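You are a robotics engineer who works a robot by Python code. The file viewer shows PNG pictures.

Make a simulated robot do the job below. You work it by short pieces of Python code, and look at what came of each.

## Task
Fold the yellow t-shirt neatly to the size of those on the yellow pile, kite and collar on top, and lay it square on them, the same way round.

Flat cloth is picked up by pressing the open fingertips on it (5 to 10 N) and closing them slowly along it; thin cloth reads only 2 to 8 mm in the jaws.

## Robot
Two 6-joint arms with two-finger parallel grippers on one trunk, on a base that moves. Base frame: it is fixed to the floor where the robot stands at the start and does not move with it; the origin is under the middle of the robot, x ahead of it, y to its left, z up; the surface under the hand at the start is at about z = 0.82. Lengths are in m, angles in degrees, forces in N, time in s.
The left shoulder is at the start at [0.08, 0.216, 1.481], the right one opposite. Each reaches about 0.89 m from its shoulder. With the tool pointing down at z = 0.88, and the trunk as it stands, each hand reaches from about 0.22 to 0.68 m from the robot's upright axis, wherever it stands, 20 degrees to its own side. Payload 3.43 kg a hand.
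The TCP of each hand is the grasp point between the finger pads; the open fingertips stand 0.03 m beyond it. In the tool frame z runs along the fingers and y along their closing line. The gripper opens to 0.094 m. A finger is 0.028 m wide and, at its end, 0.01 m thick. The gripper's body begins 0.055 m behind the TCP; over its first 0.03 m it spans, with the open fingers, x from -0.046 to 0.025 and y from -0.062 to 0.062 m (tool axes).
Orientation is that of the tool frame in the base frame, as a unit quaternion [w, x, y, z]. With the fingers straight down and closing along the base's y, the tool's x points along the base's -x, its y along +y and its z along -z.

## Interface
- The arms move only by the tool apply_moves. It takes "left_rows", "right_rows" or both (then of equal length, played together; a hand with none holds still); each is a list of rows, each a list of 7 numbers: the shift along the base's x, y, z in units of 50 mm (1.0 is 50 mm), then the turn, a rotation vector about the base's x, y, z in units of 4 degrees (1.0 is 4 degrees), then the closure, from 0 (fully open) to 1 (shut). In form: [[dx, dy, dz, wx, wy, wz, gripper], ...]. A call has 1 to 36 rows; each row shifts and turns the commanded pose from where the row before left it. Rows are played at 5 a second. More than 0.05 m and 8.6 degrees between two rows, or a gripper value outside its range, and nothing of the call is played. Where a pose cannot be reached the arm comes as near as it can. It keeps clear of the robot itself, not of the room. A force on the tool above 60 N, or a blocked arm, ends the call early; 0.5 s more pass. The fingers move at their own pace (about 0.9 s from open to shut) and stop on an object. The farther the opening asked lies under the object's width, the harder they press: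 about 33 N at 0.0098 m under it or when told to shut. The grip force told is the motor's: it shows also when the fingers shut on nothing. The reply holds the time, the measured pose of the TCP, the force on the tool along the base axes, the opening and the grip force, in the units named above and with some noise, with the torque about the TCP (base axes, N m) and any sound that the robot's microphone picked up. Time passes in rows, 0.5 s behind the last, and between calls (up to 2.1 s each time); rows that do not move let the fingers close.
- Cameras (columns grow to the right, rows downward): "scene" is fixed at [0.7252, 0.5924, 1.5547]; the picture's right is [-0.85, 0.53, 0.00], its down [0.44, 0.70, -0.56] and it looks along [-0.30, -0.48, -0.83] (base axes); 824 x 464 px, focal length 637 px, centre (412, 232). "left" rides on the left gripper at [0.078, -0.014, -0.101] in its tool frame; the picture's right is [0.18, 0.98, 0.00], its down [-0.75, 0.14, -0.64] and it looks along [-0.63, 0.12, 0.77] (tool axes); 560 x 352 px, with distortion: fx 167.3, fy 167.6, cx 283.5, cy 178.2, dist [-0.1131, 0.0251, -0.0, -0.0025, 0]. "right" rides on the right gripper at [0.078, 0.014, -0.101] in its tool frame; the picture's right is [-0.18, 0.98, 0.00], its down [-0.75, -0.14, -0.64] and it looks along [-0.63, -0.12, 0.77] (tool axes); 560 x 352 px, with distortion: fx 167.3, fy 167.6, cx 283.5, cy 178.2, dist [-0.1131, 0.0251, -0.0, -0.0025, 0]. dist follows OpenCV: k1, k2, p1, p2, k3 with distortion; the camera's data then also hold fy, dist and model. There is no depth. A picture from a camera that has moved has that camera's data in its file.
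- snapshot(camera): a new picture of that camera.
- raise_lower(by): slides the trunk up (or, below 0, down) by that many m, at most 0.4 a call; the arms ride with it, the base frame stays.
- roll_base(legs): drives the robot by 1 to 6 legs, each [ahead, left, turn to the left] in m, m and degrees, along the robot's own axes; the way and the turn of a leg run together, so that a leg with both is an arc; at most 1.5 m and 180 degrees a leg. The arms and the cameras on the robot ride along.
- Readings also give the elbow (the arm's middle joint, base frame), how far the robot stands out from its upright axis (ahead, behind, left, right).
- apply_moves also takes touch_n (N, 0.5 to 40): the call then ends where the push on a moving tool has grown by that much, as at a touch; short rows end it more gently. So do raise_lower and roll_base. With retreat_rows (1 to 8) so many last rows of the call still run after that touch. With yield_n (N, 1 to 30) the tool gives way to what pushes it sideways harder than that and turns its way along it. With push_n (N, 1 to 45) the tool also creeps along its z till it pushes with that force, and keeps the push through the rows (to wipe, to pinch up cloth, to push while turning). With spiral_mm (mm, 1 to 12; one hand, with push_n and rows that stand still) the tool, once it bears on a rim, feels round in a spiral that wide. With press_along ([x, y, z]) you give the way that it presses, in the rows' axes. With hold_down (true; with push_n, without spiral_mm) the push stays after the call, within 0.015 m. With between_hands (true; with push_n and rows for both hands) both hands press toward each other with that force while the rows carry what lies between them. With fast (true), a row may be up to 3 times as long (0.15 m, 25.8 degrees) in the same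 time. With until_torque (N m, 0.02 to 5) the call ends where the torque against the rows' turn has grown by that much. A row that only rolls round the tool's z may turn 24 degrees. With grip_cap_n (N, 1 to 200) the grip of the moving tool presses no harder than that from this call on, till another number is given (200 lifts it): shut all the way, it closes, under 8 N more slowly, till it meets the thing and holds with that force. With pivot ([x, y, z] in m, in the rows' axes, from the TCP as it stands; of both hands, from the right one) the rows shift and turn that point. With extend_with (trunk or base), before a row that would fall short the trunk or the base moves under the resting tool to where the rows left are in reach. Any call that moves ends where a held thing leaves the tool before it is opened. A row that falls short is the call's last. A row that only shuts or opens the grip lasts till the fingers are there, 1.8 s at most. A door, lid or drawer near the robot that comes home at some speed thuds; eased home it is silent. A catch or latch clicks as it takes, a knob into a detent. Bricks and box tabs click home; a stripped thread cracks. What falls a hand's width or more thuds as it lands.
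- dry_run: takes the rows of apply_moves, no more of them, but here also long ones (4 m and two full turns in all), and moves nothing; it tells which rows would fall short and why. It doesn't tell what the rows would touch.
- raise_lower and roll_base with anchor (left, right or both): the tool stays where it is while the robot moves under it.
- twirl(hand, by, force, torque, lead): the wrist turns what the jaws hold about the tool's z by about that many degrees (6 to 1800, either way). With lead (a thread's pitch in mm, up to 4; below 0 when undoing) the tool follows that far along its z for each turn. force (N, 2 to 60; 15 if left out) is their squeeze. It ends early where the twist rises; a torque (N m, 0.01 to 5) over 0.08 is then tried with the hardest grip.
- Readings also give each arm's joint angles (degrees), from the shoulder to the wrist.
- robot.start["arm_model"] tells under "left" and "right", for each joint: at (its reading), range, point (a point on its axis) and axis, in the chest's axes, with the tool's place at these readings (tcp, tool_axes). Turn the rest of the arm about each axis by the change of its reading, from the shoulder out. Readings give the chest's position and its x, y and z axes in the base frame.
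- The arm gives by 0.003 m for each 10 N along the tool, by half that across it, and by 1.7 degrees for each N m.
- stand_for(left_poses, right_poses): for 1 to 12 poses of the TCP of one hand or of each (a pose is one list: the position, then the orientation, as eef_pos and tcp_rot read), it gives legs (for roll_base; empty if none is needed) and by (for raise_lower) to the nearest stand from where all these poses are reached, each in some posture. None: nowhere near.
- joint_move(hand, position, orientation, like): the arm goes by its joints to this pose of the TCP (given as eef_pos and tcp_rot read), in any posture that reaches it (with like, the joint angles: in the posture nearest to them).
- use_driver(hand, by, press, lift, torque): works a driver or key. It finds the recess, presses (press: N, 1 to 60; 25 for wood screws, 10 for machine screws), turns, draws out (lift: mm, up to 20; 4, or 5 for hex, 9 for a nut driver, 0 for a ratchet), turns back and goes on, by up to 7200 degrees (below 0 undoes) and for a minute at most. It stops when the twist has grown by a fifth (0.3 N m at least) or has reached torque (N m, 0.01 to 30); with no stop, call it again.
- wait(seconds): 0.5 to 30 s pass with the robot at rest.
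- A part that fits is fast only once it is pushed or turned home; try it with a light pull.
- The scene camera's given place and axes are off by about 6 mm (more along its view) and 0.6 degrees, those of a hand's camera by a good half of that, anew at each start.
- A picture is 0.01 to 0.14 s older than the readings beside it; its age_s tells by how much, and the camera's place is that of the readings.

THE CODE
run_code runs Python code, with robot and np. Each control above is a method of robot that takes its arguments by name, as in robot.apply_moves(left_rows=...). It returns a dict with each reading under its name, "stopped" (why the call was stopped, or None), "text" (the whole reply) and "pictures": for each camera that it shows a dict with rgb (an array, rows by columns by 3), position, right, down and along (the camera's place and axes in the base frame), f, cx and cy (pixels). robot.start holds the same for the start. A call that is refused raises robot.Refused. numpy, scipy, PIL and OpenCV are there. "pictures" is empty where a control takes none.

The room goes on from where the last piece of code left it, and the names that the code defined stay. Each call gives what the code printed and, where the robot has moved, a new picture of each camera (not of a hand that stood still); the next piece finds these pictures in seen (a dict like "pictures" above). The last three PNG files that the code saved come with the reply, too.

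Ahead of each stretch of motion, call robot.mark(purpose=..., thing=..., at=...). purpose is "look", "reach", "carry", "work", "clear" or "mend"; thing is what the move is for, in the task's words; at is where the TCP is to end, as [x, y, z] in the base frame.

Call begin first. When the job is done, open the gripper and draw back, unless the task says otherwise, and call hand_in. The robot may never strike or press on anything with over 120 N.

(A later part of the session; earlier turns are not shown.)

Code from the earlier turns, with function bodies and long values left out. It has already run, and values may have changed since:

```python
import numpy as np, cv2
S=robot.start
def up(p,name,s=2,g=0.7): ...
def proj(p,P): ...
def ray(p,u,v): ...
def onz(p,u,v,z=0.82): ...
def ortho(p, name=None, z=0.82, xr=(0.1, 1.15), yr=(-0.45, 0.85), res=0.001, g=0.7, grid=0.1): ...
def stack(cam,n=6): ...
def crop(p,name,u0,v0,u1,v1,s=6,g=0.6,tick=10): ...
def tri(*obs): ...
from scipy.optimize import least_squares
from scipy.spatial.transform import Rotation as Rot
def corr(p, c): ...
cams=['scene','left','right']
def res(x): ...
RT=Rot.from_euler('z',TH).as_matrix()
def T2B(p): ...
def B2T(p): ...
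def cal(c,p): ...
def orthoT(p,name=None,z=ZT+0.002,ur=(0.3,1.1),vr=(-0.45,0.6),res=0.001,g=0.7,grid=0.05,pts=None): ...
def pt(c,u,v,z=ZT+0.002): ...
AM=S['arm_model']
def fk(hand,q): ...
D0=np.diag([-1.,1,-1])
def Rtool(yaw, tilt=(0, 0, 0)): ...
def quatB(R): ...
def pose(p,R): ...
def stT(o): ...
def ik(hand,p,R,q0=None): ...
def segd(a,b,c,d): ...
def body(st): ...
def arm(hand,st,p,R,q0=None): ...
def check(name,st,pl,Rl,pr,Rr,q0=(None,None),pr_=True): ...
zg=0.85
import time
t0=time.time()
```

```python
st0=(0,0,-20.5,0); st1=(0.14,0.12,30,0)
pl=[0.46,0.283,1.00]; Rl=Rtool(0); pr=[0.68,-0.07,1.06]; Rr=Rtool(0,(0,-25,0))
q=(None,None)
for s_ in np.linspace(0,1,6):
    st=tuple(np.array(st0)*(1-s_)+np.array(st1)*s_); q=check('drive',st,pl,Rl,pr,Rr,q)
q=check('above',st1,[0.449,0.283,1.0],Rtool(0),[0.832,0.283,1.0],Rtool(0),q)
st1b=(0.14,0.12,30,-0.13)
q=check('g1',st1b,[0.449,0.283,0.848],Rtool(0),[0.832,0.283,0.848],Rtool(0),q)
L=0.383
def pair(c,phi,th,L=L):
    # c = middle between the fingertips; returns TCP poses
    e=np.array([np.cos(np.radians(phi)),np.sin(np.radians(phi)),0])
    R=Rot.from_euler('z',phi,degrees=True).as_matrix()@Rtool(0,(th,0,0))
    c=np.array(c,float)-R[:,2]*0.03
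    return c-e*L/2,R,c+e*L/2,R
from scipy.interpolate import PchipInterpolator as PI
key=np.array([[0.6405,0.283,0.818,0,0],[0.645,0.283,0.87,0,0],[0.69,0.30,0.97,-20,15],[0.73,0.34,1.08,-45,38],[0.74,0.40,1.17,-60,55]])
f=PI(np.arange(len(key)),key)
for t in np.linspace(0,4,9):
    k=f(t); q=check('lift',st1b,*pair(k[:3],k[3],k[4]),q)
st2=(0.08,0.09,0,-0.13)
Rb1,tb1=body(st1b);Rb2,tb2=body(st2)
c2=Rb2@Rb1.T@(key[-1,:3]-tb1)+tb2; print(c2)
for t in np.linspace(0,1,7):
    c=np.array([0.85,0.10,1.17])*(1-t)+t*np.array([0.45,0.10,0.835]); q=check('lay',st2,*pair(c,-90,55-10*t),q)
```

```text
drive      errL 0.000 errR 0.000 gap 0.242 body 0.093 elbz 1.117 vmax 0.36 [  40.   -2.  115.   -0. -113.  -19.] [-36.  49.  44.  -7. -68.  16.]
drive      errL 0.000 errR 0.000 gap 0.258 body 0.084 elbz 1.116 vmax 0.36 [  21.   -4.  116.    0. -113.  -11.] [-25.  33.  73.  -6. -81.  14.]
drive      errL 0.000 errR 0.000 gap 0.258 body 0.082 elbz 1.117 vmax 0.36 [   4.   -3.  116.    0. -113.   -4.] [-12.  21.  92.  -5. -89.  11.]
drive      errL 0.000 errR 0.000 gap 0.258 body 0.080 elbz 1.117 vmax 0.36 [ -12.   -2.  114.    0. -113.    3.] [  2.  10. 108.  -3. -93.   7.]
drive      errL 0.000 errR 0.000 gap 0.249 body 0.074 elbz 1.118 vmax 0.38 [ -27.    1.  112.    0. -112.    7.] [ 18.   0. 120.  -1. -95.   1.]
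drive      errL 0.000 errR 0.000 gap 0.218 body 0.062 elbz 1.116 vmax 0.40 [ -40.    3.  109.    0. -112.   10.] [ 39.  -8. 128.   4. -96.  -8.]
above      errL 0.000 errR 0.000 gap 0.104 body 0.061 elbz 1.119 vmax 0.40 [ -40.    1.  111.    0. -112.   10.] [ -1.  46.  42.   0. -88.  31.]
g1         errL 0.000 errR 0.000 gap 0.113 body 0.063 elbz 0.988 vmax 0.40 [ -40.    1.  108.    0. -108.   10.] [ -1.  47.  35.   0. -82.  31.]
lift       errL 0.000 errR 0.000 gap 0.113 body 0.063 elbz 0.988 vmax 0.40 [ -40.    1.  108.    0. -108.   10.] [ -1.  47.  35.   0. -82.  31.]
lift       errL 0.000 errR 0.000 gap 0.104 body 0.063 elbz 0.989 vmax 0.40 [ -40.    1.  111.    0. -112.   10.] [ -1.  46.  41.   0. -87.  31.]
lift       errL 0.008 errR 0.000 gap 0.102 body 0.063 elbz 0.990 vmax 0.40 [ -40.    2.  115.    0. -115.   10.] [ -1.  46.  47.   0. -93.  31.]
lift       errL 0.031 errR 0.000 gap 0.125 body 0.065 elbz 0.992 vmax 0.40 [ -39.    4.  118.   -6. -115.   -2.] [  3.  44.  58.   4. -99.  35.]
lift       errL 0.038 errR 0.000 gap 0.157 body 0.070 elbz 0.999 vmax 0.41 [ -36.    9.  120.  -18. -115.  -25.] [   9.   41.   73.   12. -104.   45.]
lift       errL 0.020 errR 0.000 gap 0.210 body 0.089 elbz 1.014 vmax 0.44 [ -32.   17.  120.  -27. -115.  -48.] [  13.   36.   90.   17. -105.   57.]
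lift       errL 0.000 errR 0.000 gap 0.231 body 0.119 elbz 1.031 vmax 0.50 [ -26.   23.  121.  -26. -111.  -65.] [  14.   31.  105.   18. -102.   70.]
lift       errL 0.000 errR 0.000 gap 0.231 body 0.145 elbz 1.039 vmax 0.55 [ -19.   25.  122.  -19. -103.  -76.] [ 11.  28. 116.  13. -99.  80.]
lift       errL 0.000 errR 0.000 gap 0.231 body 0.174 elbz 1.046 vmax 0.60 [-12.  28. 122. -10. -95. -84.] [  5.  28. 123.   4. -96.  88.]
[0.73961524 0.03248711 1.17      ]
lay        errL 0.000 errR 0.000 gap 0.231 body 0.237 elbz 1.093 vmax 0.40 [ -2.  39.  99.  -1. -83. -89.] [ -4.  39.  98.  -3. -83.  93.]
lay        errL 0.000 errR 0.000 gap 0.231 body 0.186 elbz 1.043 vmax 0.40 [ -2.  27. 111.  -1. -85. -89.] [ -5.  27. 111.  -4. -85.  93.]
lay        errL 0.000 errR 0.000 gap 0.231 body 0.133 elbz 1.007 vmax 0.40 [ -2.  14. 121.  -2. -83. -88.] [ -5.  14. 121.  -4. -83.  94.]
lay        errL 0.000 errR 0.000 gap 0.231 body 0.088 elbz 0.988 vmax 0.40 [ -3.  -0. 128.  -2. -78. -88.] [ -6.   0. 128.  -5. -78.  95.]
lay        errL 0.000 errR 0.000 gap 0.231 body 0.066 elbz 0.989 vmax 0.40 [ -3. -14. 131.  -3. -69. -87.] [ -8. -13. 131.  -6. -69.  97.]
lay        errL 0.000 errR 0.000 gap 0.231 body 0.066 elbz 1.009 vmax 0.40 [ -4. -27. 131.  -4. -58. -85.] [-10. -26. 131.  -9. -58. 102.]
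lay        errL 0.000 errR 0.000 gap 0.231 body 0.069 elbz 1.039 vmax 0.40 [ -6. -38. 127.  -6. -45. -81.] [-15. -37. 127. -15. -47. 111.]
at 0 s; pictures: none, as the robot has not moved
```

```python
from scipy.spatial.transform import Slerp
last=dict(S)
G={'left':0.0,'right':0.0}
def upd(o):
    global last
    for k,v in o.items():
        if k!='pictures': last[k]=v
    return o
def cur(h):
    w,x,y,z=last[h+'_tcp_rot']
    return B2T(last[h+'_eef_pos']), RT.T@Rot.from_quat([x,y,z,w]).as_matrix()
def stand():
    x,y,hd=last['robot x, y, heading']; t=B2T([x,y,0]); return (t[0],t[1],hd-20.5,last['chest position'][2]-1.4803)
def rep(o=None):
    if o is not None: print('stopped:',o['stopped'],'t',o.get('time_s'), [l for l in o['text'].split('\n') if ':' not in l or l.split(':')[0] not in o])
    for h in ('left','right'):
        p,R=cur(h); print(h,'tcp',p.round(4),'tip',(p+R[:,2]*0.03).round(4),'z',R[:,2].round(2),'y',R[:,1].round(2),'F',B2T(last[h+'_contact_force']).round(1),'w',last[h+'_width'],'g',last[h+'_gripper_force'],np.round(last[h+'_joint angles']))
    print('stand',np.round(stand(),3))
def rows_from(h,poses):
    p,R=cur(h); rows=[]
    for p2,R2,g in poses:
        d=T2B(np.array(p2)-p)/0.05; w=T2B(Rot.from_matrix(R2@R.T).as_rotvec(degrees=True))/4
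        rows.append([float(a) for a in list(d)+list(w)+[g]]); p,R=np.array(p2),R2
    return rows
def ease(n,k=0.25):
    t=(np.arange(n)+0.5)/n; v=np.minimum(1,np.minimum(t,1-t)/k); return np.cumsum(v)/v.sum()
def path(h,way,n,k=0.25,w=None):
    # smooth path from the present pose through way=[(p,R,g),...]
    p,R=cur(h); P=[p]+[np.array(a[0],float) for a in way]; Rs=[R]+[a[1] for a in way]; gs=[G[h]]+[a[2] for a in way]
    if w is None:
        w=[max(np.linalg.norm(P[i+1]-P[i]),Rot.from_matrix(Rs[i+1]@Rs[i].T).magnitude()*0.25,1e-3) for i in range(len(way))]
    t=np.r_[0,np.cumsum(w)]/np.sum(w); s=np.clip(ease(n,k),0,t[-1])
    f=PI(t,np.array(P)); sl=Slerp(t,Rot.from_matrix(Rs))
    return [(f(a),sl(a).as_matrix(),float(np.interp(a,t,gs))) for a in s]
def go(left=None,right=None,dry=False,**kw):
    a={}
    if left is not None: a['left_rows']=rows_from('left',left)
    if right is not None: a['right_rows']=rows_from('right',right)
    mx=[(round(max(np.linalg.norm(r[:3]) for r in v),2),round(max(np.linalg.norm(r[3:6]) for r in v)*4,1)) for v in a.values()]
    d=robot.dry_run(**a)['text']
    if dry or 'every row is in reach' not in d or 'fall short' in d:
        print('DRY',mx,d)
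        if dry or not kw.pop('anyway',False): return None
    kw.pop('anyway',None)
    o=upd(robot.apply_moves(**a,**kw))
    if left is not None: G['left']=left[-1][2]
    if right is not None: G['right']=right[-1][2]
    rep(o); return o
def gw(w): return float(np.clip(1-w/0.094,0,1))
def mark(purpose,thing,p): robot.mark(purpose=purpose,thing=thing,at=[float(a) for a in T2B(p)])
def leg_to(u,v,hd):
    s=stand(); th=np.radians(hd-s[2]); d=Rot.from_euler('z',-s[2],degrees=True).apply([u-s[0],v-s[1],0])[:2]
    if abs(th)>1e-3:
        V=np.array([[np.sin(th),-(1-np.cos(th))],[1-np.cos(th),np.sin(th)]])/th; d=np.linalg.solve(V,d)
    return [float(d[0]),float(d[1]),float(hd-s[2])]
mark('reach','yellow t-shirt',[0.449,0.283,0.85])
o=go(left=path('left',[([0.46,0.283,1.00],Rtool(0),gw(0.056))],8),right=path('right',[([0.68,-0.07,1.06],Rtool(0,(0,-25,0)),gw(0.056))],8))
PA=o['pictures']
if o['stopped'] is None:
    lg=leg_to(0.14,0.12,30); print(lg)
    o=upd(robot.roll_base(legs=[lg],anchor='both')); rep(o)
```

```text
stopped: None t 2.3 []
left tcp [0.4595 0.2827 0.9997] tip [0.4595 0.2827 0.9697] z [ 0.  0. -1.] y [0. 1. 0.] F [2.2 0.5 0.1] w 0.0548 g 0.0 [  40.   -3.    0.  115.    0. -113.  -20.]
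right tcp [ 0.6797 -0.0697  1.0599] tip [ 0.6924 -0.0697  1.0327] z [ 0.42 -0.   -0.91] y [-0.  1. -0.] F [-0.4 -2.1  0.3] w 0.0573 g 0.1 [-36.  48.   0.  44.  -7. -69.  16.]
stand [ 1.00e-03 -4.00e-03 -2.04e+01  0.00e+00]
[0.1539735337095424, 0.1156618386061838, 50.4]
stopped: None t 9.9 []
left tcp [0.4643 0.2768 1.0006] tip [0.4643 0.277  0.9706] z [ 0.    0.01 -1.  ] y [0.01 1.   0.01] F [-0.2  2.2  0.1] w 0.0548 g 0.0 [ -41.    3.    0.  109.   -0. -112.   11.]
right tcp [ 0.6801 -0.0791  1.06  ] tip [ 0.6928 -0.0791  1.0328] z [ 0.43  0.   -0.91] y [0.01 1.   0.  ] F [ 2.5 -0.7  1. ] w 0.0573 g 0.0 [ 40.  -8.   0. 128.   4. -96.  -9.]
stand [ 0.138  0.122 29.3    0.   ]
at 10 s; pictures: scene, right, left
```

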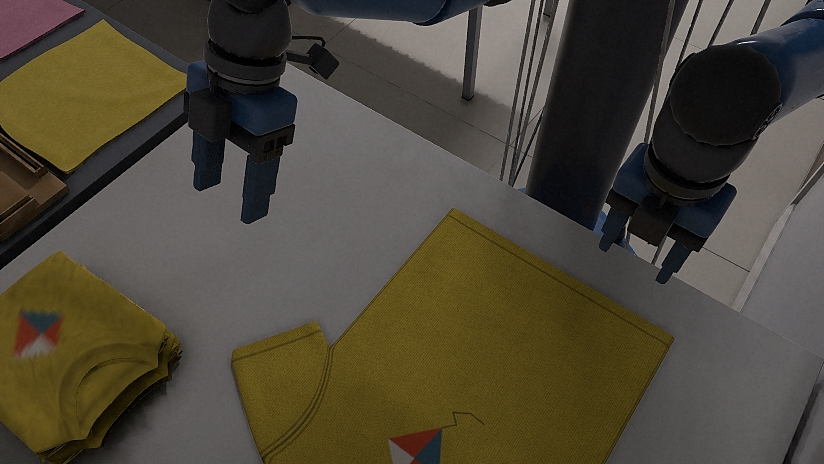

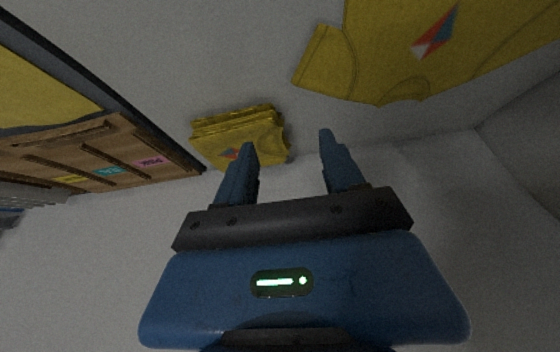

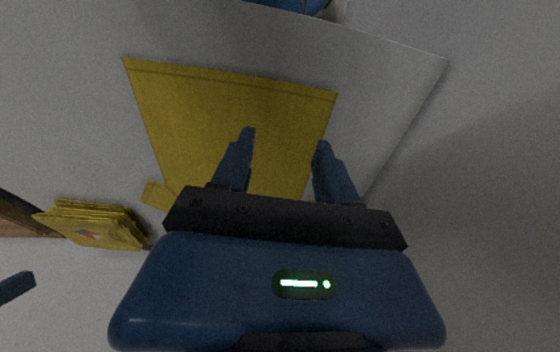

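```python
P1={k:stack(k,4) for k in cams}
C1={k:cal(k,P1[k]) for k in cams}
orthoT(C1['left'],'a.png',ur=(0.3,0.95),vr=(-0.15,0.6),res=0.0007,pts=[(0.4306,0.0288),(0.4306,0.36),(0.6761,-0.0082),(0.7666,-0.0635)])
orthoT(C1['right'],'b.png',ur=(0.6,1.15),vr=(-0.45,0.6),res=0.0007,pts=[(0.6761,-0.0082),(0.7666,-0.0635),(0.8731,0.1384),(0.876,0.2446),(0.7368,0.1899),(0.8307,0.3337)])
crop(P1['right'],'c.png',170,80,310,190,9)
print(pt(C1['scene'],674,337))
```

```text
[0.4302 0.3602 0.82  ]
at 10 s; pictures: a.png, b.png, c.png
```

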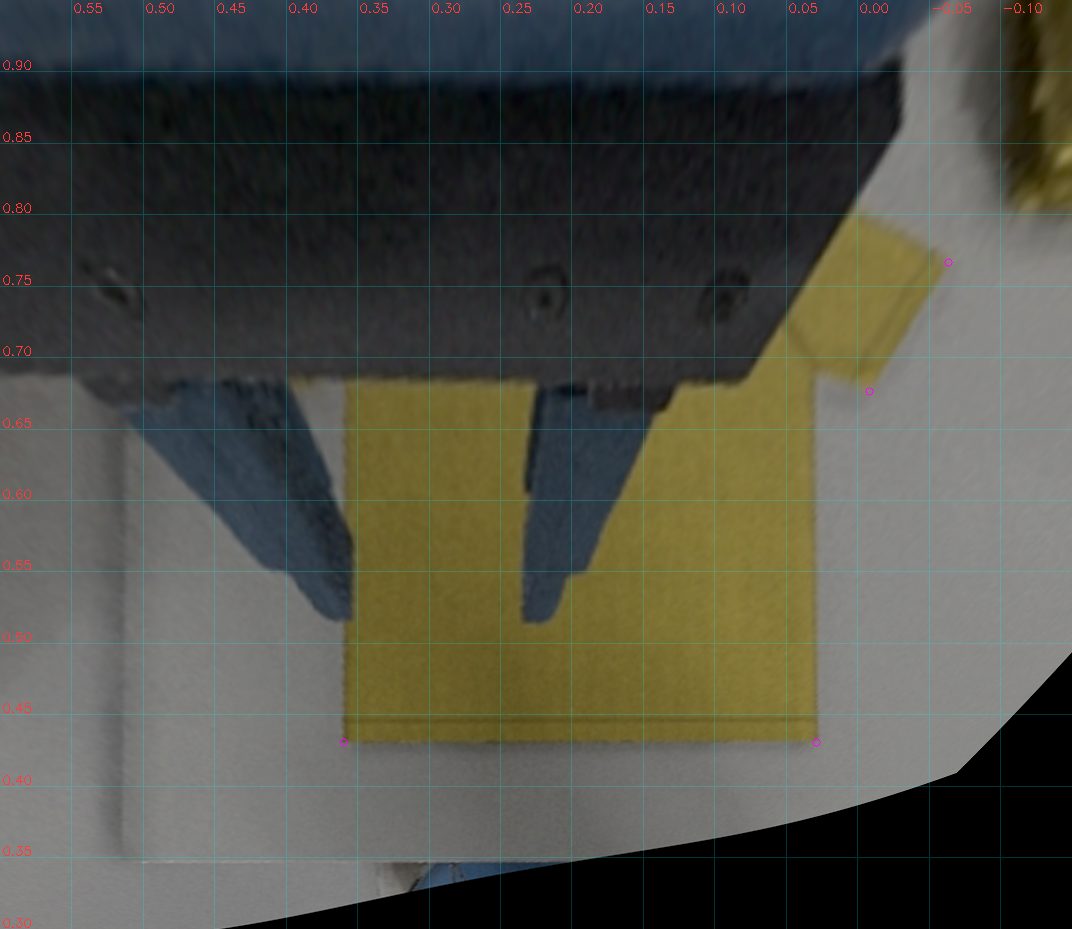

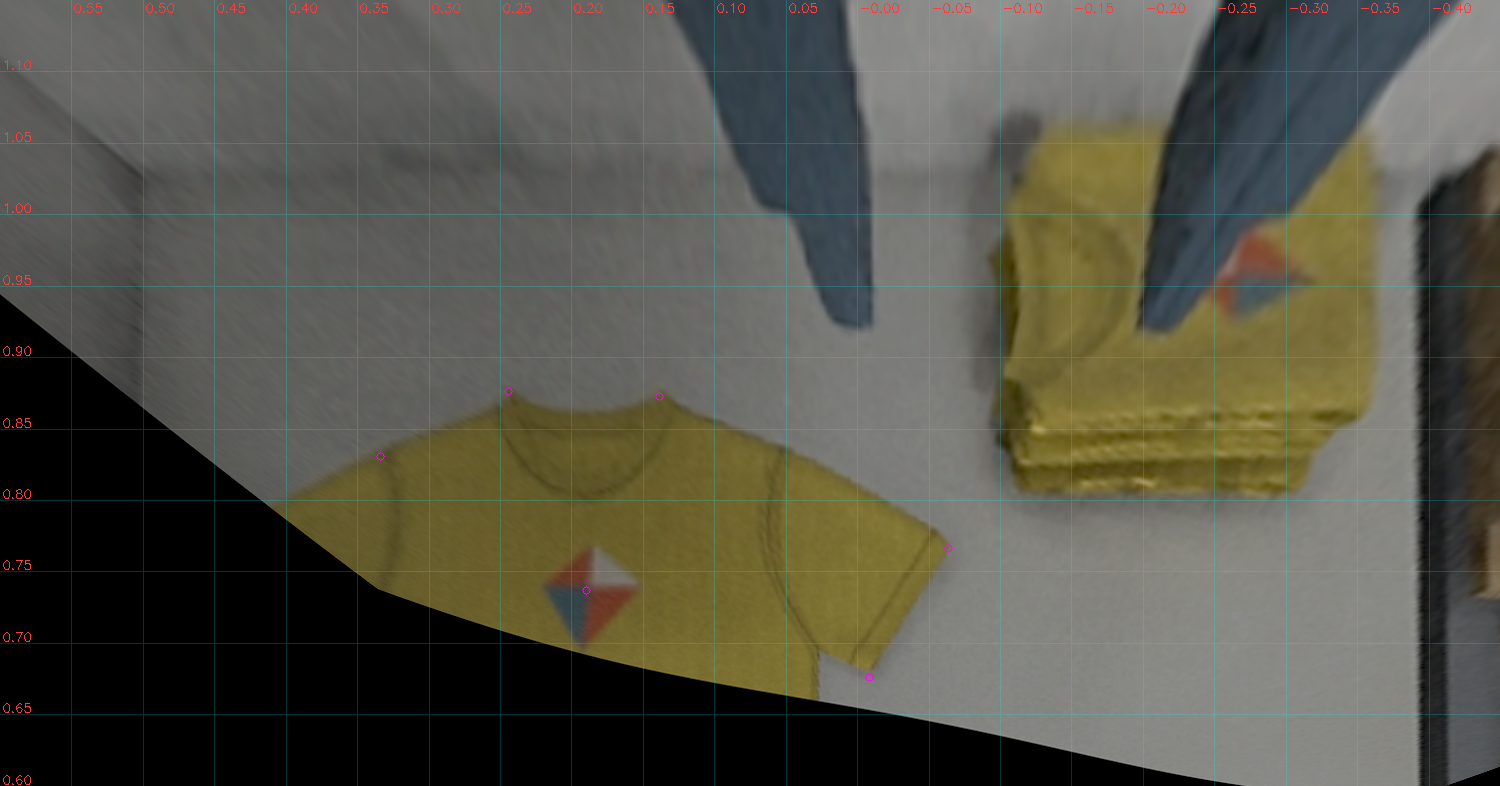

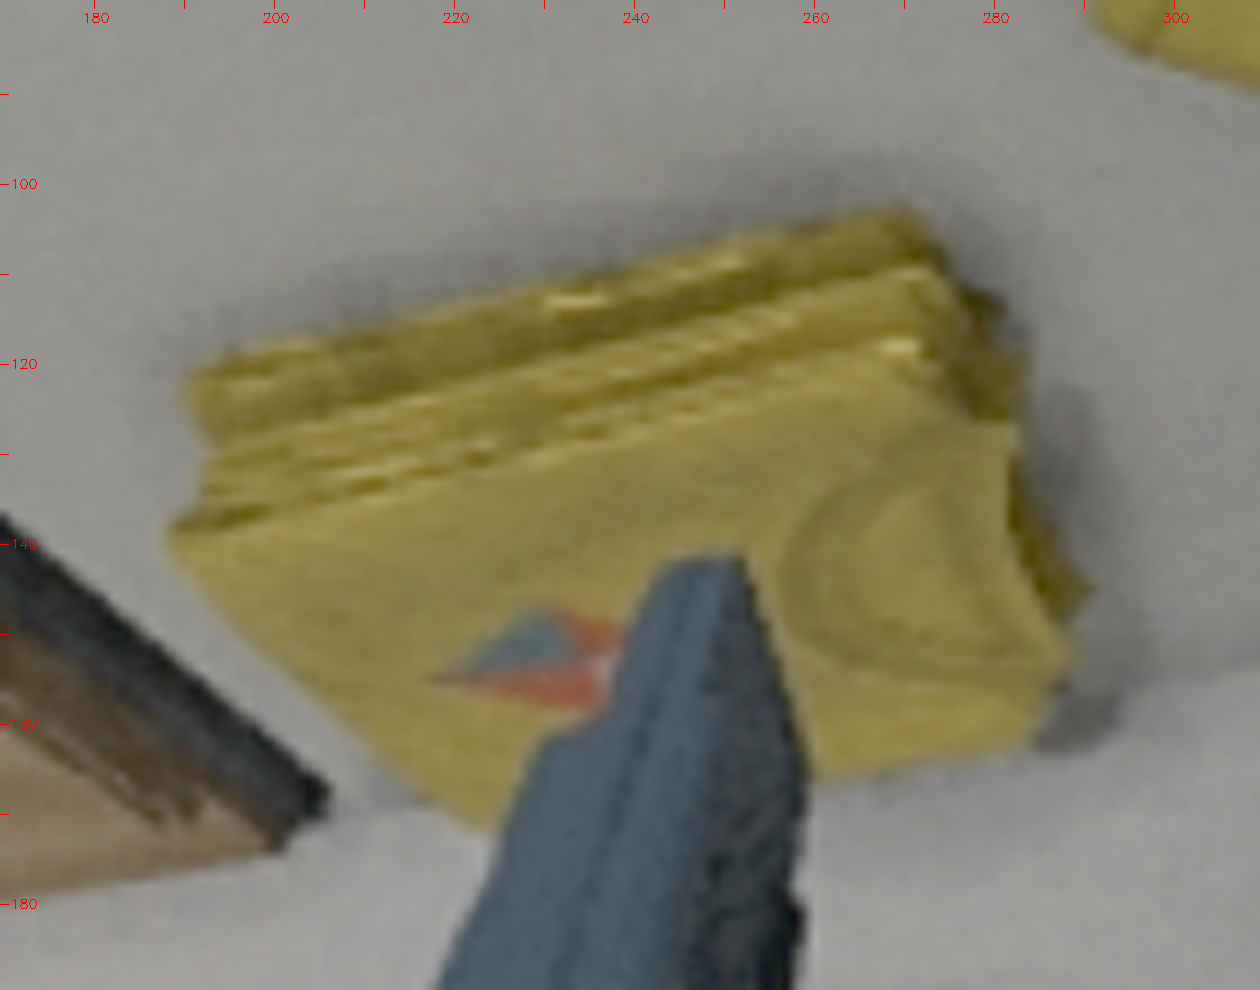

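```python
VF=0.2835
mark('reach','yellow t-shirt',[0.832,VF,0.85])
o=go(left=path('left',[([0.449,VF,1.002],Rtool(0),gw(0.056))],13),right=path('right',[([0.832,VF,1.002],Rtool(0),gw(0.056))],13))
if o and o['stopped'] is None:
    o=upd(robot.raise_lower(by=-0.138)); rep(o)
```

```text
stopped: None t 13.1 []
left tcp [0.4492 0.2831 1.0013] tip [0.4492 0.2833 0.9713] z [ 0.    0.01 -1.  ] y [0.01 1.   0.01] F [ 0.4 -0.7 -0.9] w 0.0548 g 0.0 [ -40.    1.    0.  112.   -0. -113.   11.]
right tcp [0.8319 0.2836 1.0023] tip [0.8318 0.2836 0.9723] z [-0.  0. -1.] y [0. 1. 0.] F [ 1.9 -1.8 -1.6] w 0.0573 g 0.0 [ -2.  46.   0.  43.   0. -88.  31.]
stand [ 0.138  0.122 29.3    0.   ]
stopped: None t 15.3 []
left tcp [0.4491 0.2836 0.8641] tip [0.4492 0.2837 0.8341] z [ 0.    0.01 -1.  ] y [0.   1.   0.01] F [0.7 0.6 0.4] w 0.0548 g 0.1 [ -40.    1.    0.  112.   -0. -113.   11.]
right tcp [0.8319 0.2835 0.8653] tip [0.8318 0.2835 0.8353] z [-0.  0. -1.] y [0. 1. 0.] F [ 1.1 -2.1 -0.1] w 0.0573 g 0.1 [ -2.  46.   0.  43.   0. -89.  31.]
stand [ 0.138  0.122 29.3   -0.138]
at 15 s; pictures: scene, right, left
```

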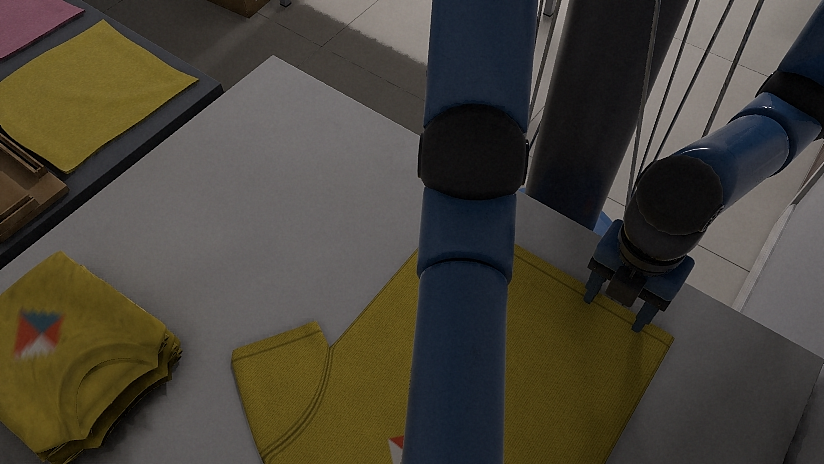

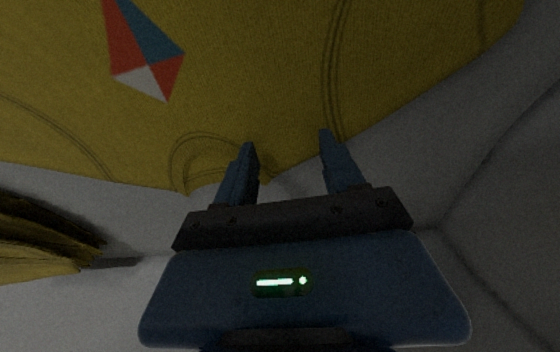

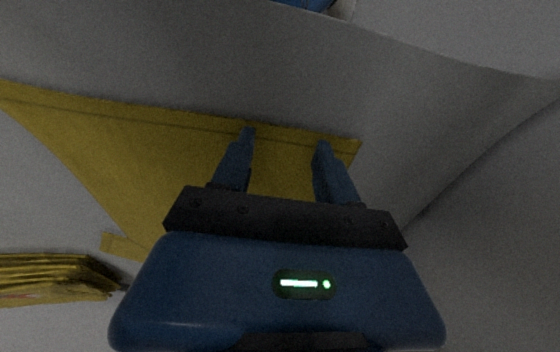

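```python
P2={k:stack(k,3) for k in cams[1:]}
C2={k:cal(k,P2[k]) for k in cams[1:]}
def tips(u,v,w): return [(u+a,v+b) for a in(-0.014,0.014) for b in (-w/2-0.01,-w/2,w/2,w/2+0.01)]
orthoT(C2['left'],'a.png',ur=(0.38,0.55),vr=(0.15,0.42),res=0.0003,g=0.5,pts=tips(0.449,VF,0.055))
orthoT(C2['right'],'b.png',ur=(0.68,0.92),vr=(0.1,0.46),res=0.0003,g=0.5,pts=tips(0.832,VF,0.057))
```

```text
at 15 s; pictures: a.png, b.png
```

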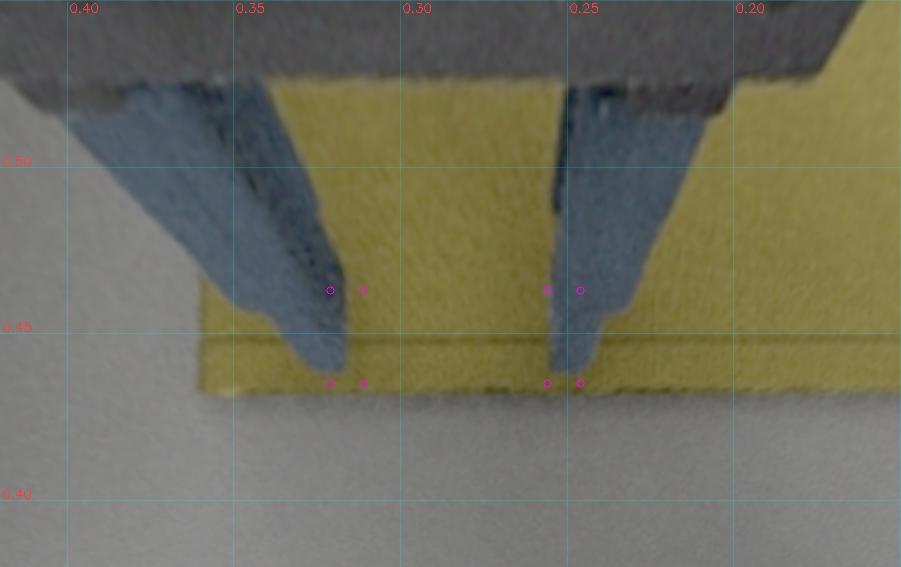

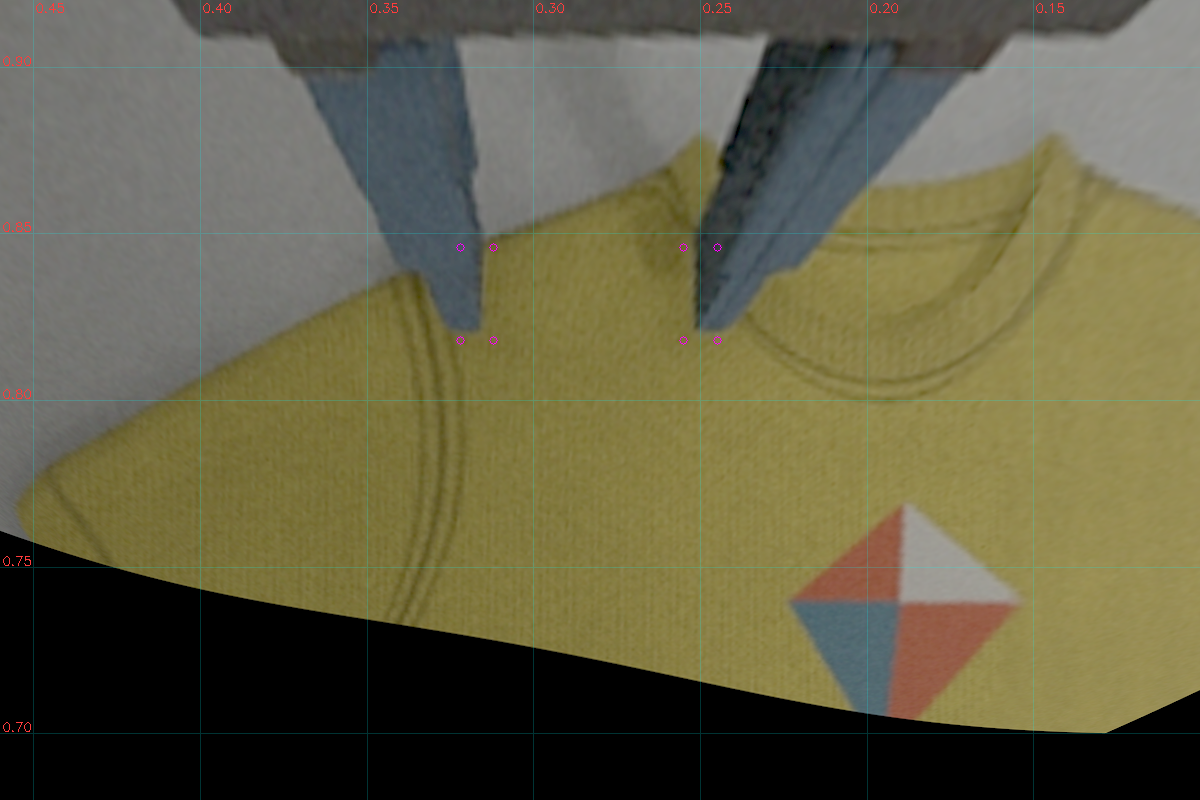

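```python
mark('reach','yellow t-shirt',[0.832,VF,0.85])
def still(gl,gr=None): return [[0,0,0,0,0,0,float(g)] for g in gl]
o=go(left=path('left',[([0.449,VF,0.855],Rtool(0),G['left'])],2),right=path('right',[([0.832,VF,0.855],Rtool(0),G['right'])],2))
o=upd(robot.apply_moves(left_rows=still([G['left']]*5),right_rows=still([G['right']]*5),push_n=7)); rep(o); print(o['text'])
```

```text
stopped: None t 16.3 []
left tcp [0.4491 0.2836 0.8547] tip [0.4491 0.2834 0.8247] z [ 0.   -0.01 -1.  ] y [-0.01  1.   -0.01] F [-1.1  0.6  1.4] w 0.055 g 0.1 [ -40.    0.    0.  111.    0. -111.   11.]
right tcp [0.8326 0.2839 0.8542] tip [0.8325 0.2839 0.8242] z [-0.  0. -1.] y [-0.01  1.    0.  ] F [-0.4 -3.9  2.3] w 0.0544 g 0.0 [ -2.  46.   0.  39.   0. -86.  31.]
stand [ 0.138  0.122 29.3   -0.138]
stopped: None t 17.6 []
left tcp [0.449  0.2835 0.8527] tip [0.4491 0.2834 0.8227] z [ 0. -0. -1.] y [-0.  1. -0.] F [0.1 0.9 7.2] w 0.055 g 0.1 [ -40.    0.    0.  110.    0. -111.   11.]
right tcp [0.8322 0.2837 0.8527] tip [0.8321 0.2837 0.8227] z [-0.  0. -1.] y [-0.01  1.    0.  ] F [-0.8 -3.6  8.1] w 0.0544 g 0.4 [ -2.  47.   0.  38.   0. -85.  31.]
stand [ 0.138  0.122 29.3   -0.138]
time_s: 17.6
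left_eef_pos: [0.3213, 0.4228, 0.8527]
left_tcp_rot: [0.001, -0.18, 0.984, -0.002]
left_contact_force: [-0.2, 0.9, 7.2]
left_mean force: [-0.32, 0.43, 4.02]
left_torque: [0.09, 0.0, 0.22]
left_width: 0.055
left_gripper_force: 0.1
left_joint angles: [-39.9, 0.2, 0.0, 110.4, 0.2, -110.6, 11.1]
left_elbow: [0.016, 0.372, 0.981]
right_eef_pos: [0.6801, 0.5572, 0.8527]
right_tcp_rot: [-0.001, -0.181, 0.983, 0.0]
right_contact_force: [0.5, -3.7, 8.1]
right_mean force: [0.92, -3.21, 5.03]
right_torque: [0.26, 0.14, 0.05]
right_width: 0.0544
right_gripper_force: 0.4
right_joint angles: [-1.9, 46.8, 0.0, 38.3, 0.0, -85.2, 30.6]
right_elbow: [0.486, 0.312, 1.121]
left joints allow a turn about the tool's z of: [180.0, -160.0]
right joints allow a turn about the tool's z of: [140.0, -200.0]
trunk travel left (down, up): [-0.674, 0.166]
robot x, y, heading: [0.0866, 0.1622, 49.8]
stands out: [0.73, 0.38, 0.37, 0.38]
chest position: [0.0895, 0.1639, 1.3426]
chest axes: [[0.6478, 0.7618, 0.0008], [-0.7618, 0.6478, -0.0002], [-0.0007, -0.0005, 1.0]]
at 18 s; pictures: scene, right, left
```

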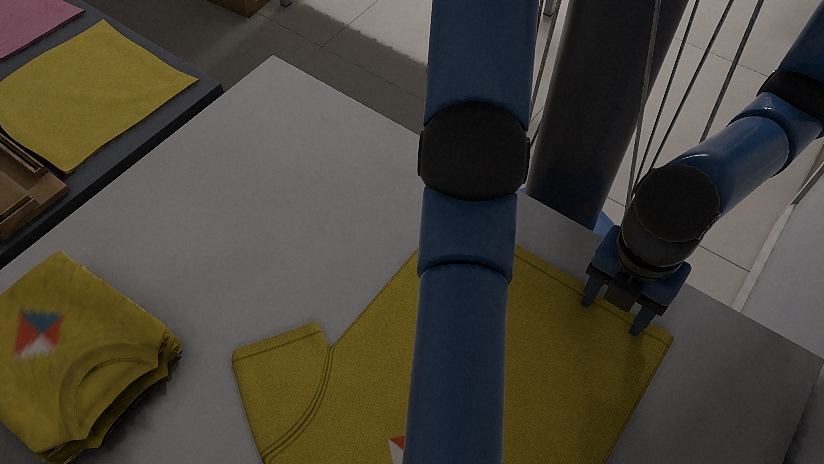

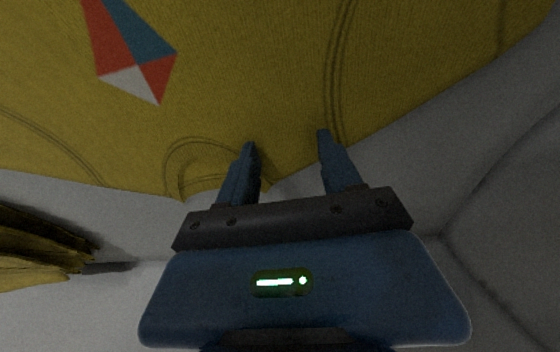

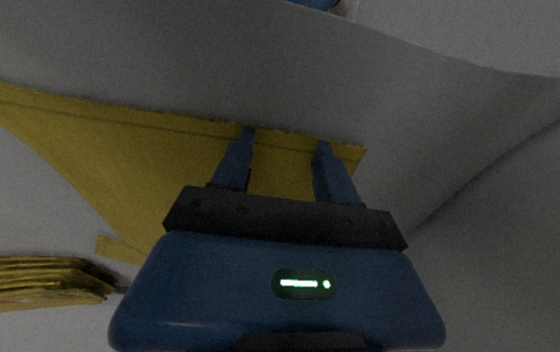

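```python
gl=[gw(w) for w in (0.050,0.045,0.040,0.035,0.030,0.025,0.020,0.014,0.007,0,0,0)]
o=upd(robot.apply_moves(left_rows=still(gl),right_rows=still(gl),push_n=7)); G['left']=G['right']=1.0; rep(o)
up(o['pictures']['left'],'a.png',2,0.55); up(o['pictures']['right'],'b.png',2,0.55); up(o['pictures']['scene'],'c.png',2,0.6)
```

```text
stopped: None t 42.0 []
left tcp [0.4486 0.2832 0.8528] tip [0.4488 0.2831 0.8228] z [ 0.01 -0.   -1.  ] y [-0.01  1.   -0.01] F [ 1.7 -0.8  7.1] w 0.0046 g 7.2 [ -40.    0.    0.  111.    0. -110.   11.]
right tcp [0.832  0.284  0.8528] tip [0.8321 0.284  0.8228] z [ 0.  0. -1.] y [-0.01  1.    0.  ] F [ 0.2 -2.6  7.2] w 0.004 g 29.0 [ -2.  47.   0.  39.   0. -85.  31.]
stand [ 0.138  0.122 29.3   -0.138]
Traceback (most recent call last):
  File "code17", line 4, in <module>
    up(o['pictures']['left'],'a.png',2,0.55); up(o['pictures']['right'],'b.png',2,0.55); up(o['pictures']['scene'],'c.png',2,0.6)
       ~~~~~~~~~~~~~^^^^^^^^
KeyError: 'left'
at 42 s; pictures: scene, right, left
```

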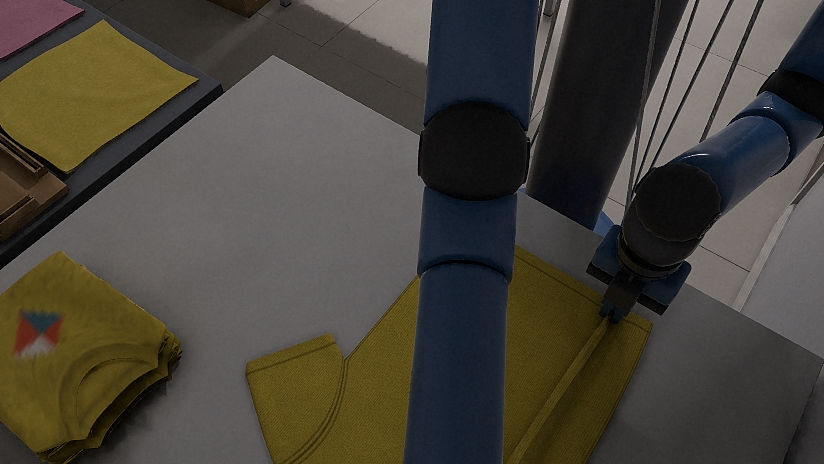

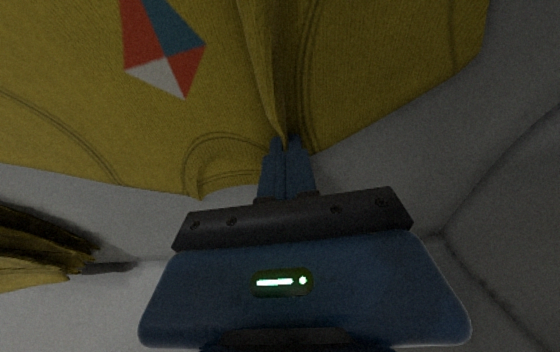

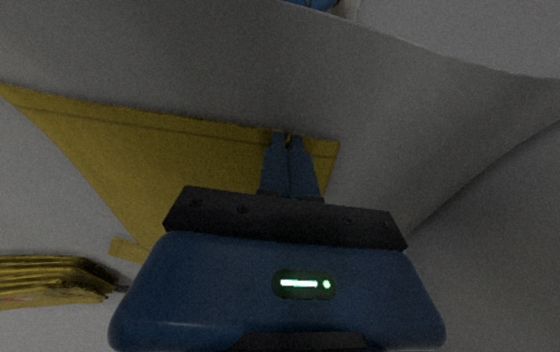

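```python
P3={k:stack(k,3) for k in cams}
o=upd(robot.snapshot(camera='left')); rep()
crop(P3['left'],'a.png',200,80,380,220,7,0.5); crop(P3['right'],'b.png',160,20,380,220,5,0.5); crop(P3['scene'],'c.png',470,240,700,464,5,0.55)
```

```text
left tcp [0.4486 0.2832 0.8528] tip [0.4488 0.2831 0.8228] z [ 0.01 -0.   -1.  ] y [-0.01  1.   -0.01] F [ 1.7 -0.8  7.1] w 0.0046 g 7.2 [ -40.    0.    0.  111.    0. -110.   11.]
right tcp [0.832  0.284  0.8528] tip [0.8321 0.284  0.8228] z [ 0.  0. -1.] y [-0.01  1.    0.  ] F [ 0.2 -2.6  7.2] w 0.004 g 29.0 [ -2.  47.   0.  39.   0. -85.  31.]
stand [ 0.138  0.122 29.3   -0.138]
at 42 s; pictures: a.png, b.png, c.png
```

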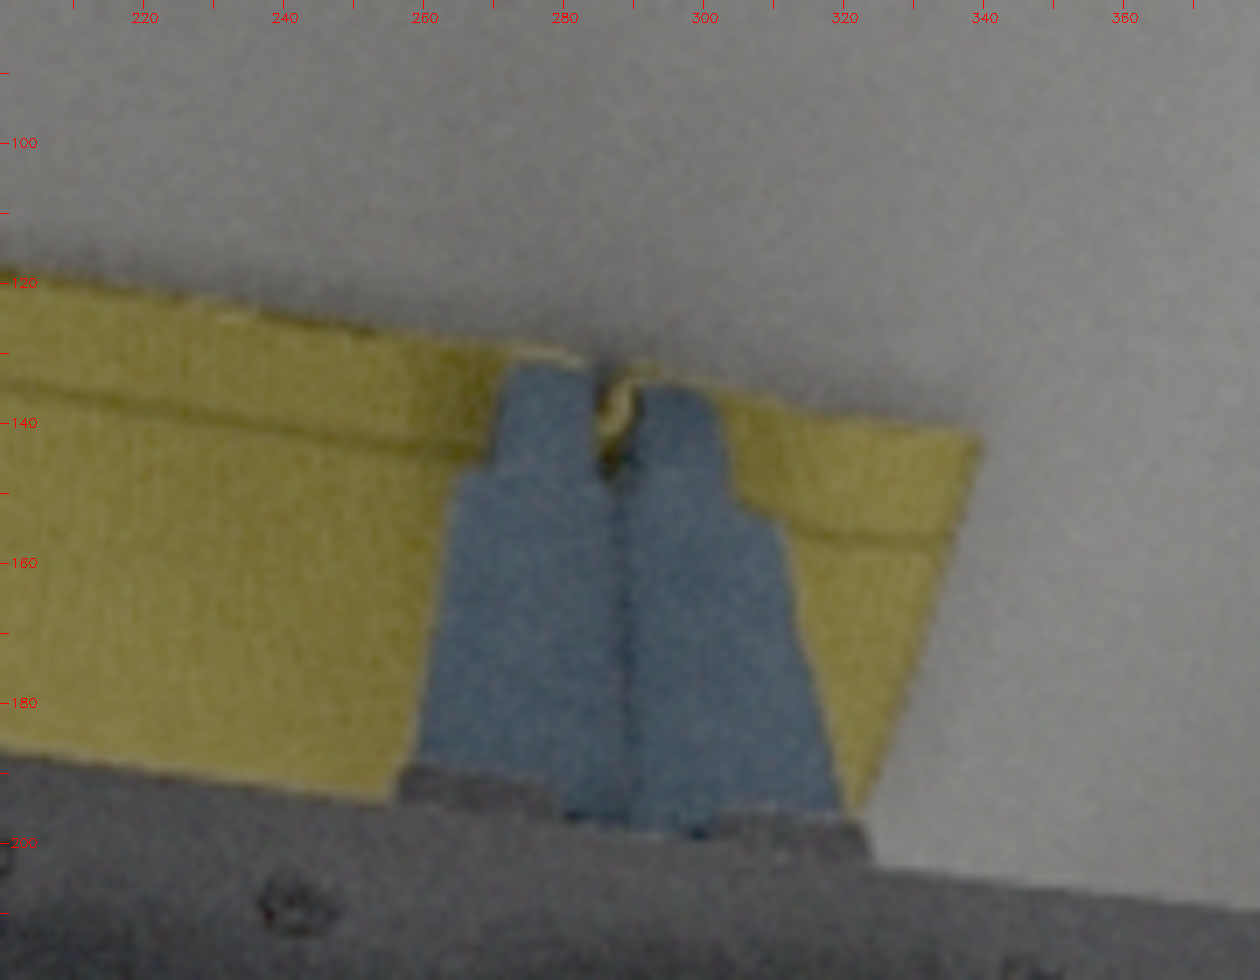

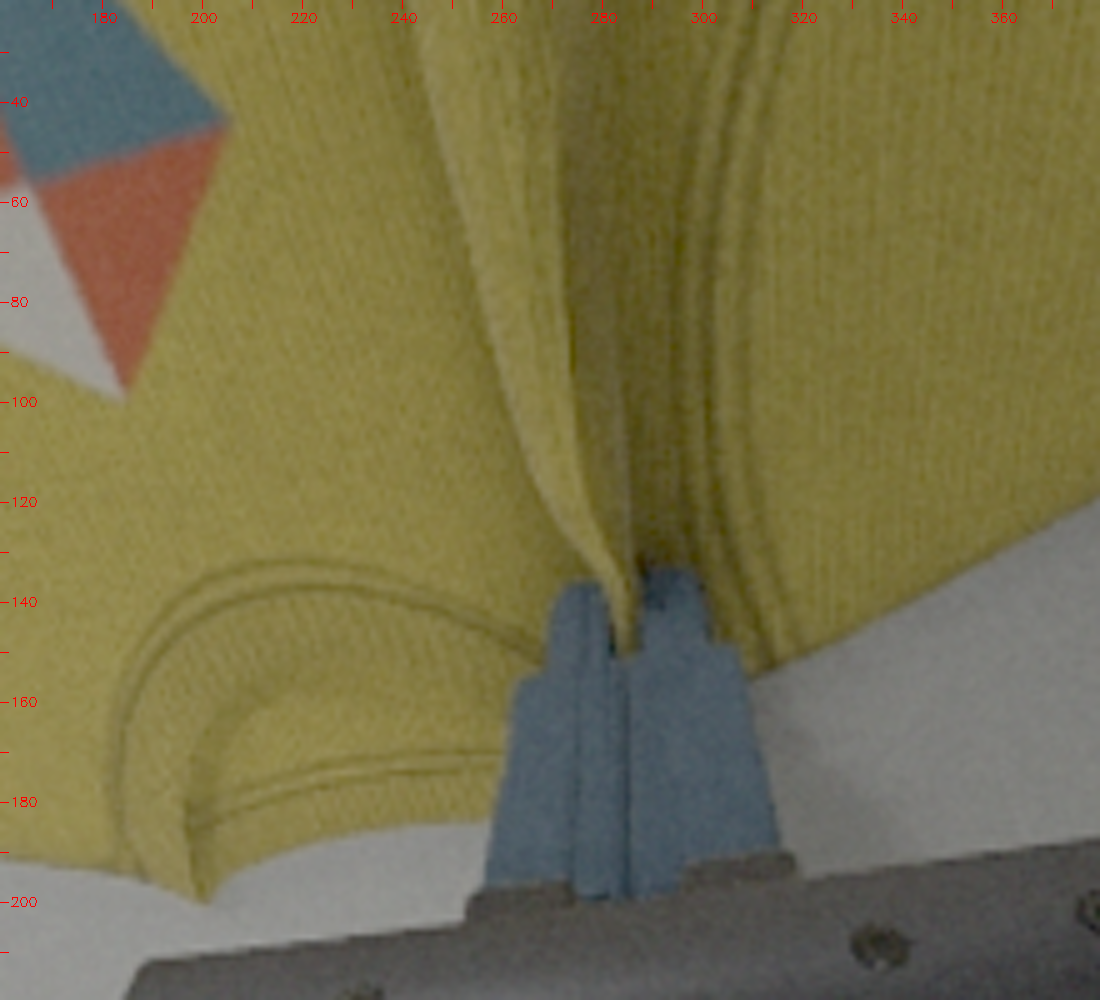

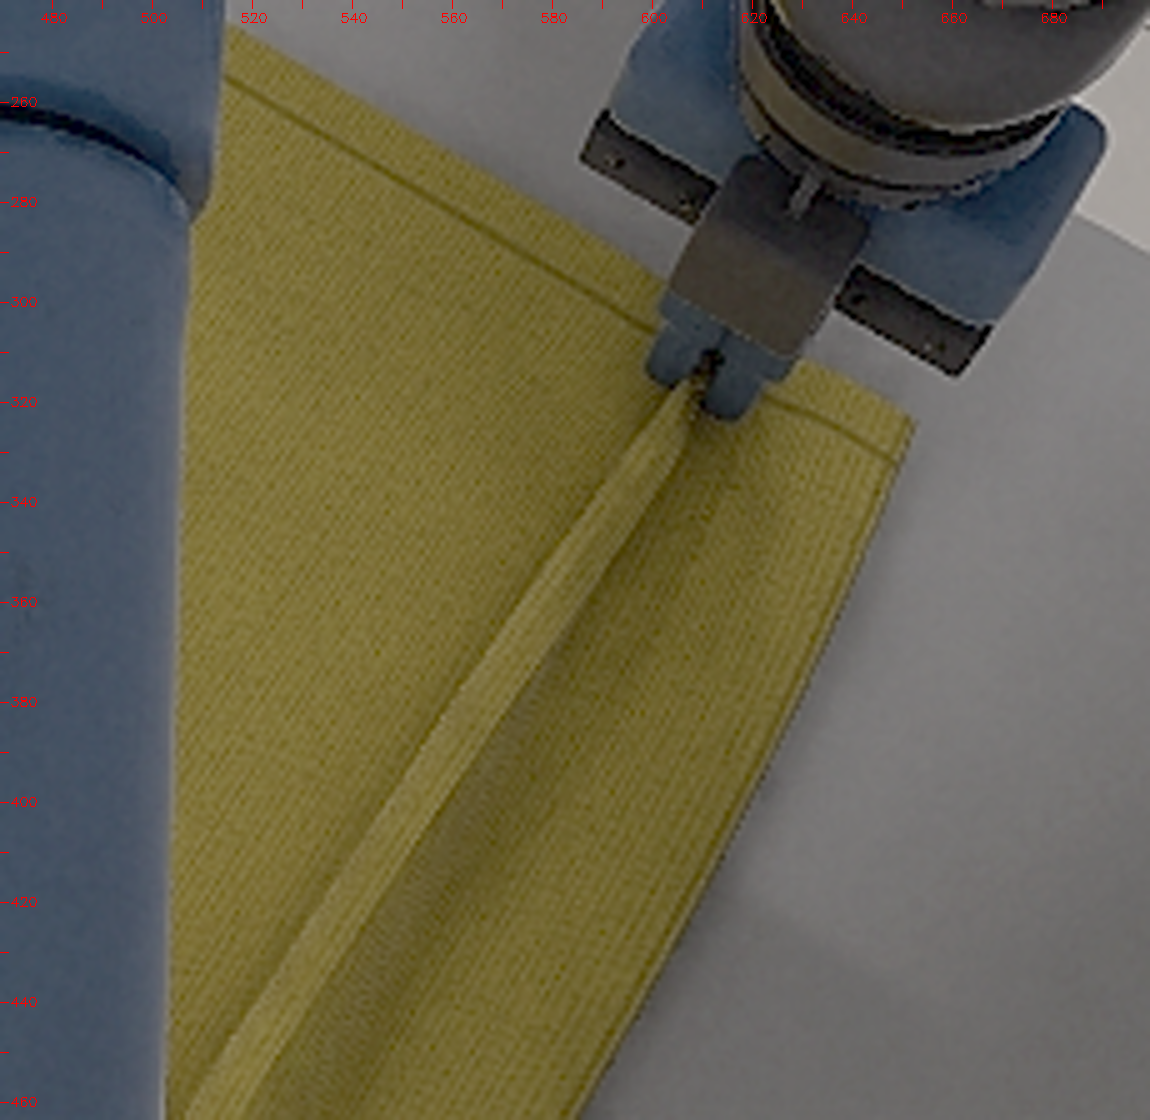

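```python
L=0.3830
def pair(c,phi,th,leanL=0,leanR=0,L=None):
    L=L or LL
    e=np.array([np.cos(np.radians(phi)),np.sin(np.radians(phi)),0]); c=np.array(c,float); out=[]
    for sg,le in ((-1,leanL),(1,leanR)):
        R=Rot.from_euler('ZXY',[phi,th,-le],degrees=True).as_matrix()@D0
        # keep the middle of the pinched ridge (12 mm behind the tips) at its distance
        g=c+sg*e*L/2 - (Rot.from_euler('ZX',[phi,th],degrees=True).as_matrix()@D0)[:,2]*0.012
        out+=[g-R[:,2]*0.018,R]
    return out
LL=0.3828
key=np.array([[0.6405,0.2835,0.823,0,0,0],[0.645,0.2835,0.90,-3,5,14],[0.675,0.27,1.00,-18,18,28],[0.73,0.21,1.10,-50,38,22],[0.82,0.11,1.19,-90,55,0]])
f=PI([0,0.8,1.9,3.2,4.8],key); st=stand(); q=(np.array(last['left_joint angles']),np.array(last['right_joint angles']))
for t in np.linspace(0,4.8,13):
    k=f(t); a=pair(k[:3],k[3],k[4],k[5]); q=check('lift',st,*a,q); print('    ',a[0].round(3),a[2].round(3))
```

```text
lift       errL 0.000 errR 0.000 gap 0.109 body 0.063 elbz 0.981 vmax 0.40 [ -40.    1.  110.    0. -111.   11.] [ -2.  48.  37.   0. -84.  31.]
     [0.449 0.284 0.853] [0.832 0.284 0.853]
lift       errL 0.000 errR 0.000 gap 0.114 body 0.061 elbz 0.980 vmax 0.40 [ -42.   -1.  119.   -4. -111.   10.] [ -1.  45.  50.   2. -93.  31.]
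     [0.448 0.286 0.892] [0.833 0.279 0.892]
lift       errL 0.000 errR 0.000 gap 0.113 body 0.058 elbz 0.979 vmax 0.40 [ -43.   -2.  127.   -8. -111.    6.] [   1.   43.   59.    4. -100.   32.]
     [0.449 0.291 0.929] [0.836 0.271 0.93 ]
lift       errL 0.000 errR 0.000 gap 0.122 body 0.057 elbz 0.979 vmax 0.40 [ -43.   -3.  133.  -12. -110.   -0.] [   4.   42.   68.    8. -105.   35.]
     [0.456 0.3   0.966] [0.842 0.254 0.967]
lift       errL 0.000 errR 0.000 gap 0.142 body 0.059 elbz 0.979 vmax 0.40 [ -42.   -2.  137.  -13. -108.  -11.] [   8.   41.   76.   12. -108.   39.]
     [0.469 0.313 1.001] [0.85  0.226 1.003]
lift       errL 0.000 errR 0.000 gap 0.166 body 0.064 elbz 0.982 vmax 0.40 [ -39.    2.  139.  -12. -109.  -23.] [  12.   39.   85.   17. -111.   44.]
     [0.487 0.327 1.035] [0.855 0.193 1.037]
lift       errL 0.000 errR 0.000 gap 0.193 body 0.069 elbz 0.989 vmax 0.40 [ -36.    8.  138.  -11. -111.  -36.] [  18.   36.   95.   21. -112.   51.]
     [0.513 0.339 1.066] [0.855 0.149 1.068]
lift       errL 0.000 errR 0.000 gap 0.225 body 0.081 elbz 1.000 vmax 0.42 [ -34.   14.  135.   -9. -110.  -49.] [  24.   33.  105.   24. -112.   59.]
     [0.548 0.347 1.096] [0.849 0.098 1.097]
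lift       errL 0.000 errR 0.000 gap 0.255 body 0.098 elbz 1.015 vmax 0.44 [ -32.   20.  130.   -6. -107.  -60.] [  30.   30.  114.   25. -112.   66.]
     [0.589 0.35  1.123] [0.839 0.052 1.124]
lift       errL 0.000 errR 0.000 gap 0.265 body 0.117 elbz 1.034 vmax 0.44 [ -31.   26.  124.   -4. -104.  -68.] [  34.   28.  122.   24. -111.   72.]
     [0.634 0.349 1.147] [0.828 0.012 1.147]
lift       errL 0.000 errR 0.000 gap 0.256 body 0.136 elbz 1.036 vmax 0.44 [-31.  32. 115.  -3. -99. -76.] [  37.   27.  128.   21. -110.   78.]
     [0.684 0.34  1.169] [ 0.817 -0.024  1.169]
lift       errL 0.000 errR 0.000 gap 0.244 body 0.151 elbz 1.033 vmax 0.43 [-33.  39. 104.  -3. -91. -82.] [  39.   26.  133.   16. -109.   83.]
     [0.738 0.324 1.189] [ 0.805 -0.055  1.189]
lift       errL 0.000 errR 0.000 gap 0.230 body 0.165 elbz 1.032 vmax 0.41 [-34.  46.  92.  -4. -82. -86.] [  39.   26.  137.    8. -108.   87.]
     [0.795 0.301 1.207] [ 0.795 -0.081  1.207]
at 42 s; pictures: none, as the robot has not moved
```

```python
def pairs(f,t0,t1,n,k=0.25,g=1.0):
    Lp=[];Rp=[]
    for s_ in ease(n,k):
        kk=f(t0+(t1-t0)*s_); a=pair(kk[:3],*kk[3:]); Lp.append((a[0],a[1],g)); Rp.append((a[2],a[3],g))
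    return Lp,Rp
fl=f
Lp,Rp=pairs(fl,0,1.9,13)
mark('work','yellow t-shirt',Rp[-1][0])
o=go(left=Lp,right=Rp)
```

```text
stopped: None t 45.1 []
left tcp [0.4824 0.3244 1.0233] tip [0.4982 0.3279 0.9981] z [ 0.53  0.12 -0.84] y [0.3  0.9  0.31] F [ 0.4 -0.5 -0.5] w 0.0042 g 5.9 [ -40.   -0.    0.  139.  -13. -108.  -20.]
right tcp [0.8543 0.2016 1.0248] tip [0.857  0.2104 0.9963] z [ 0.09  0.29 -0.95] y [0.3  0.9  0.31] F [ 1.2 -0.8 -1. ] w 0.004 g 28.9 [  11.   39.    0.   83.   16. -111.   43.]
stand [ 0.138  0.122 29.3   -0.138]
at 45 s; pictures: scene, right, left
```

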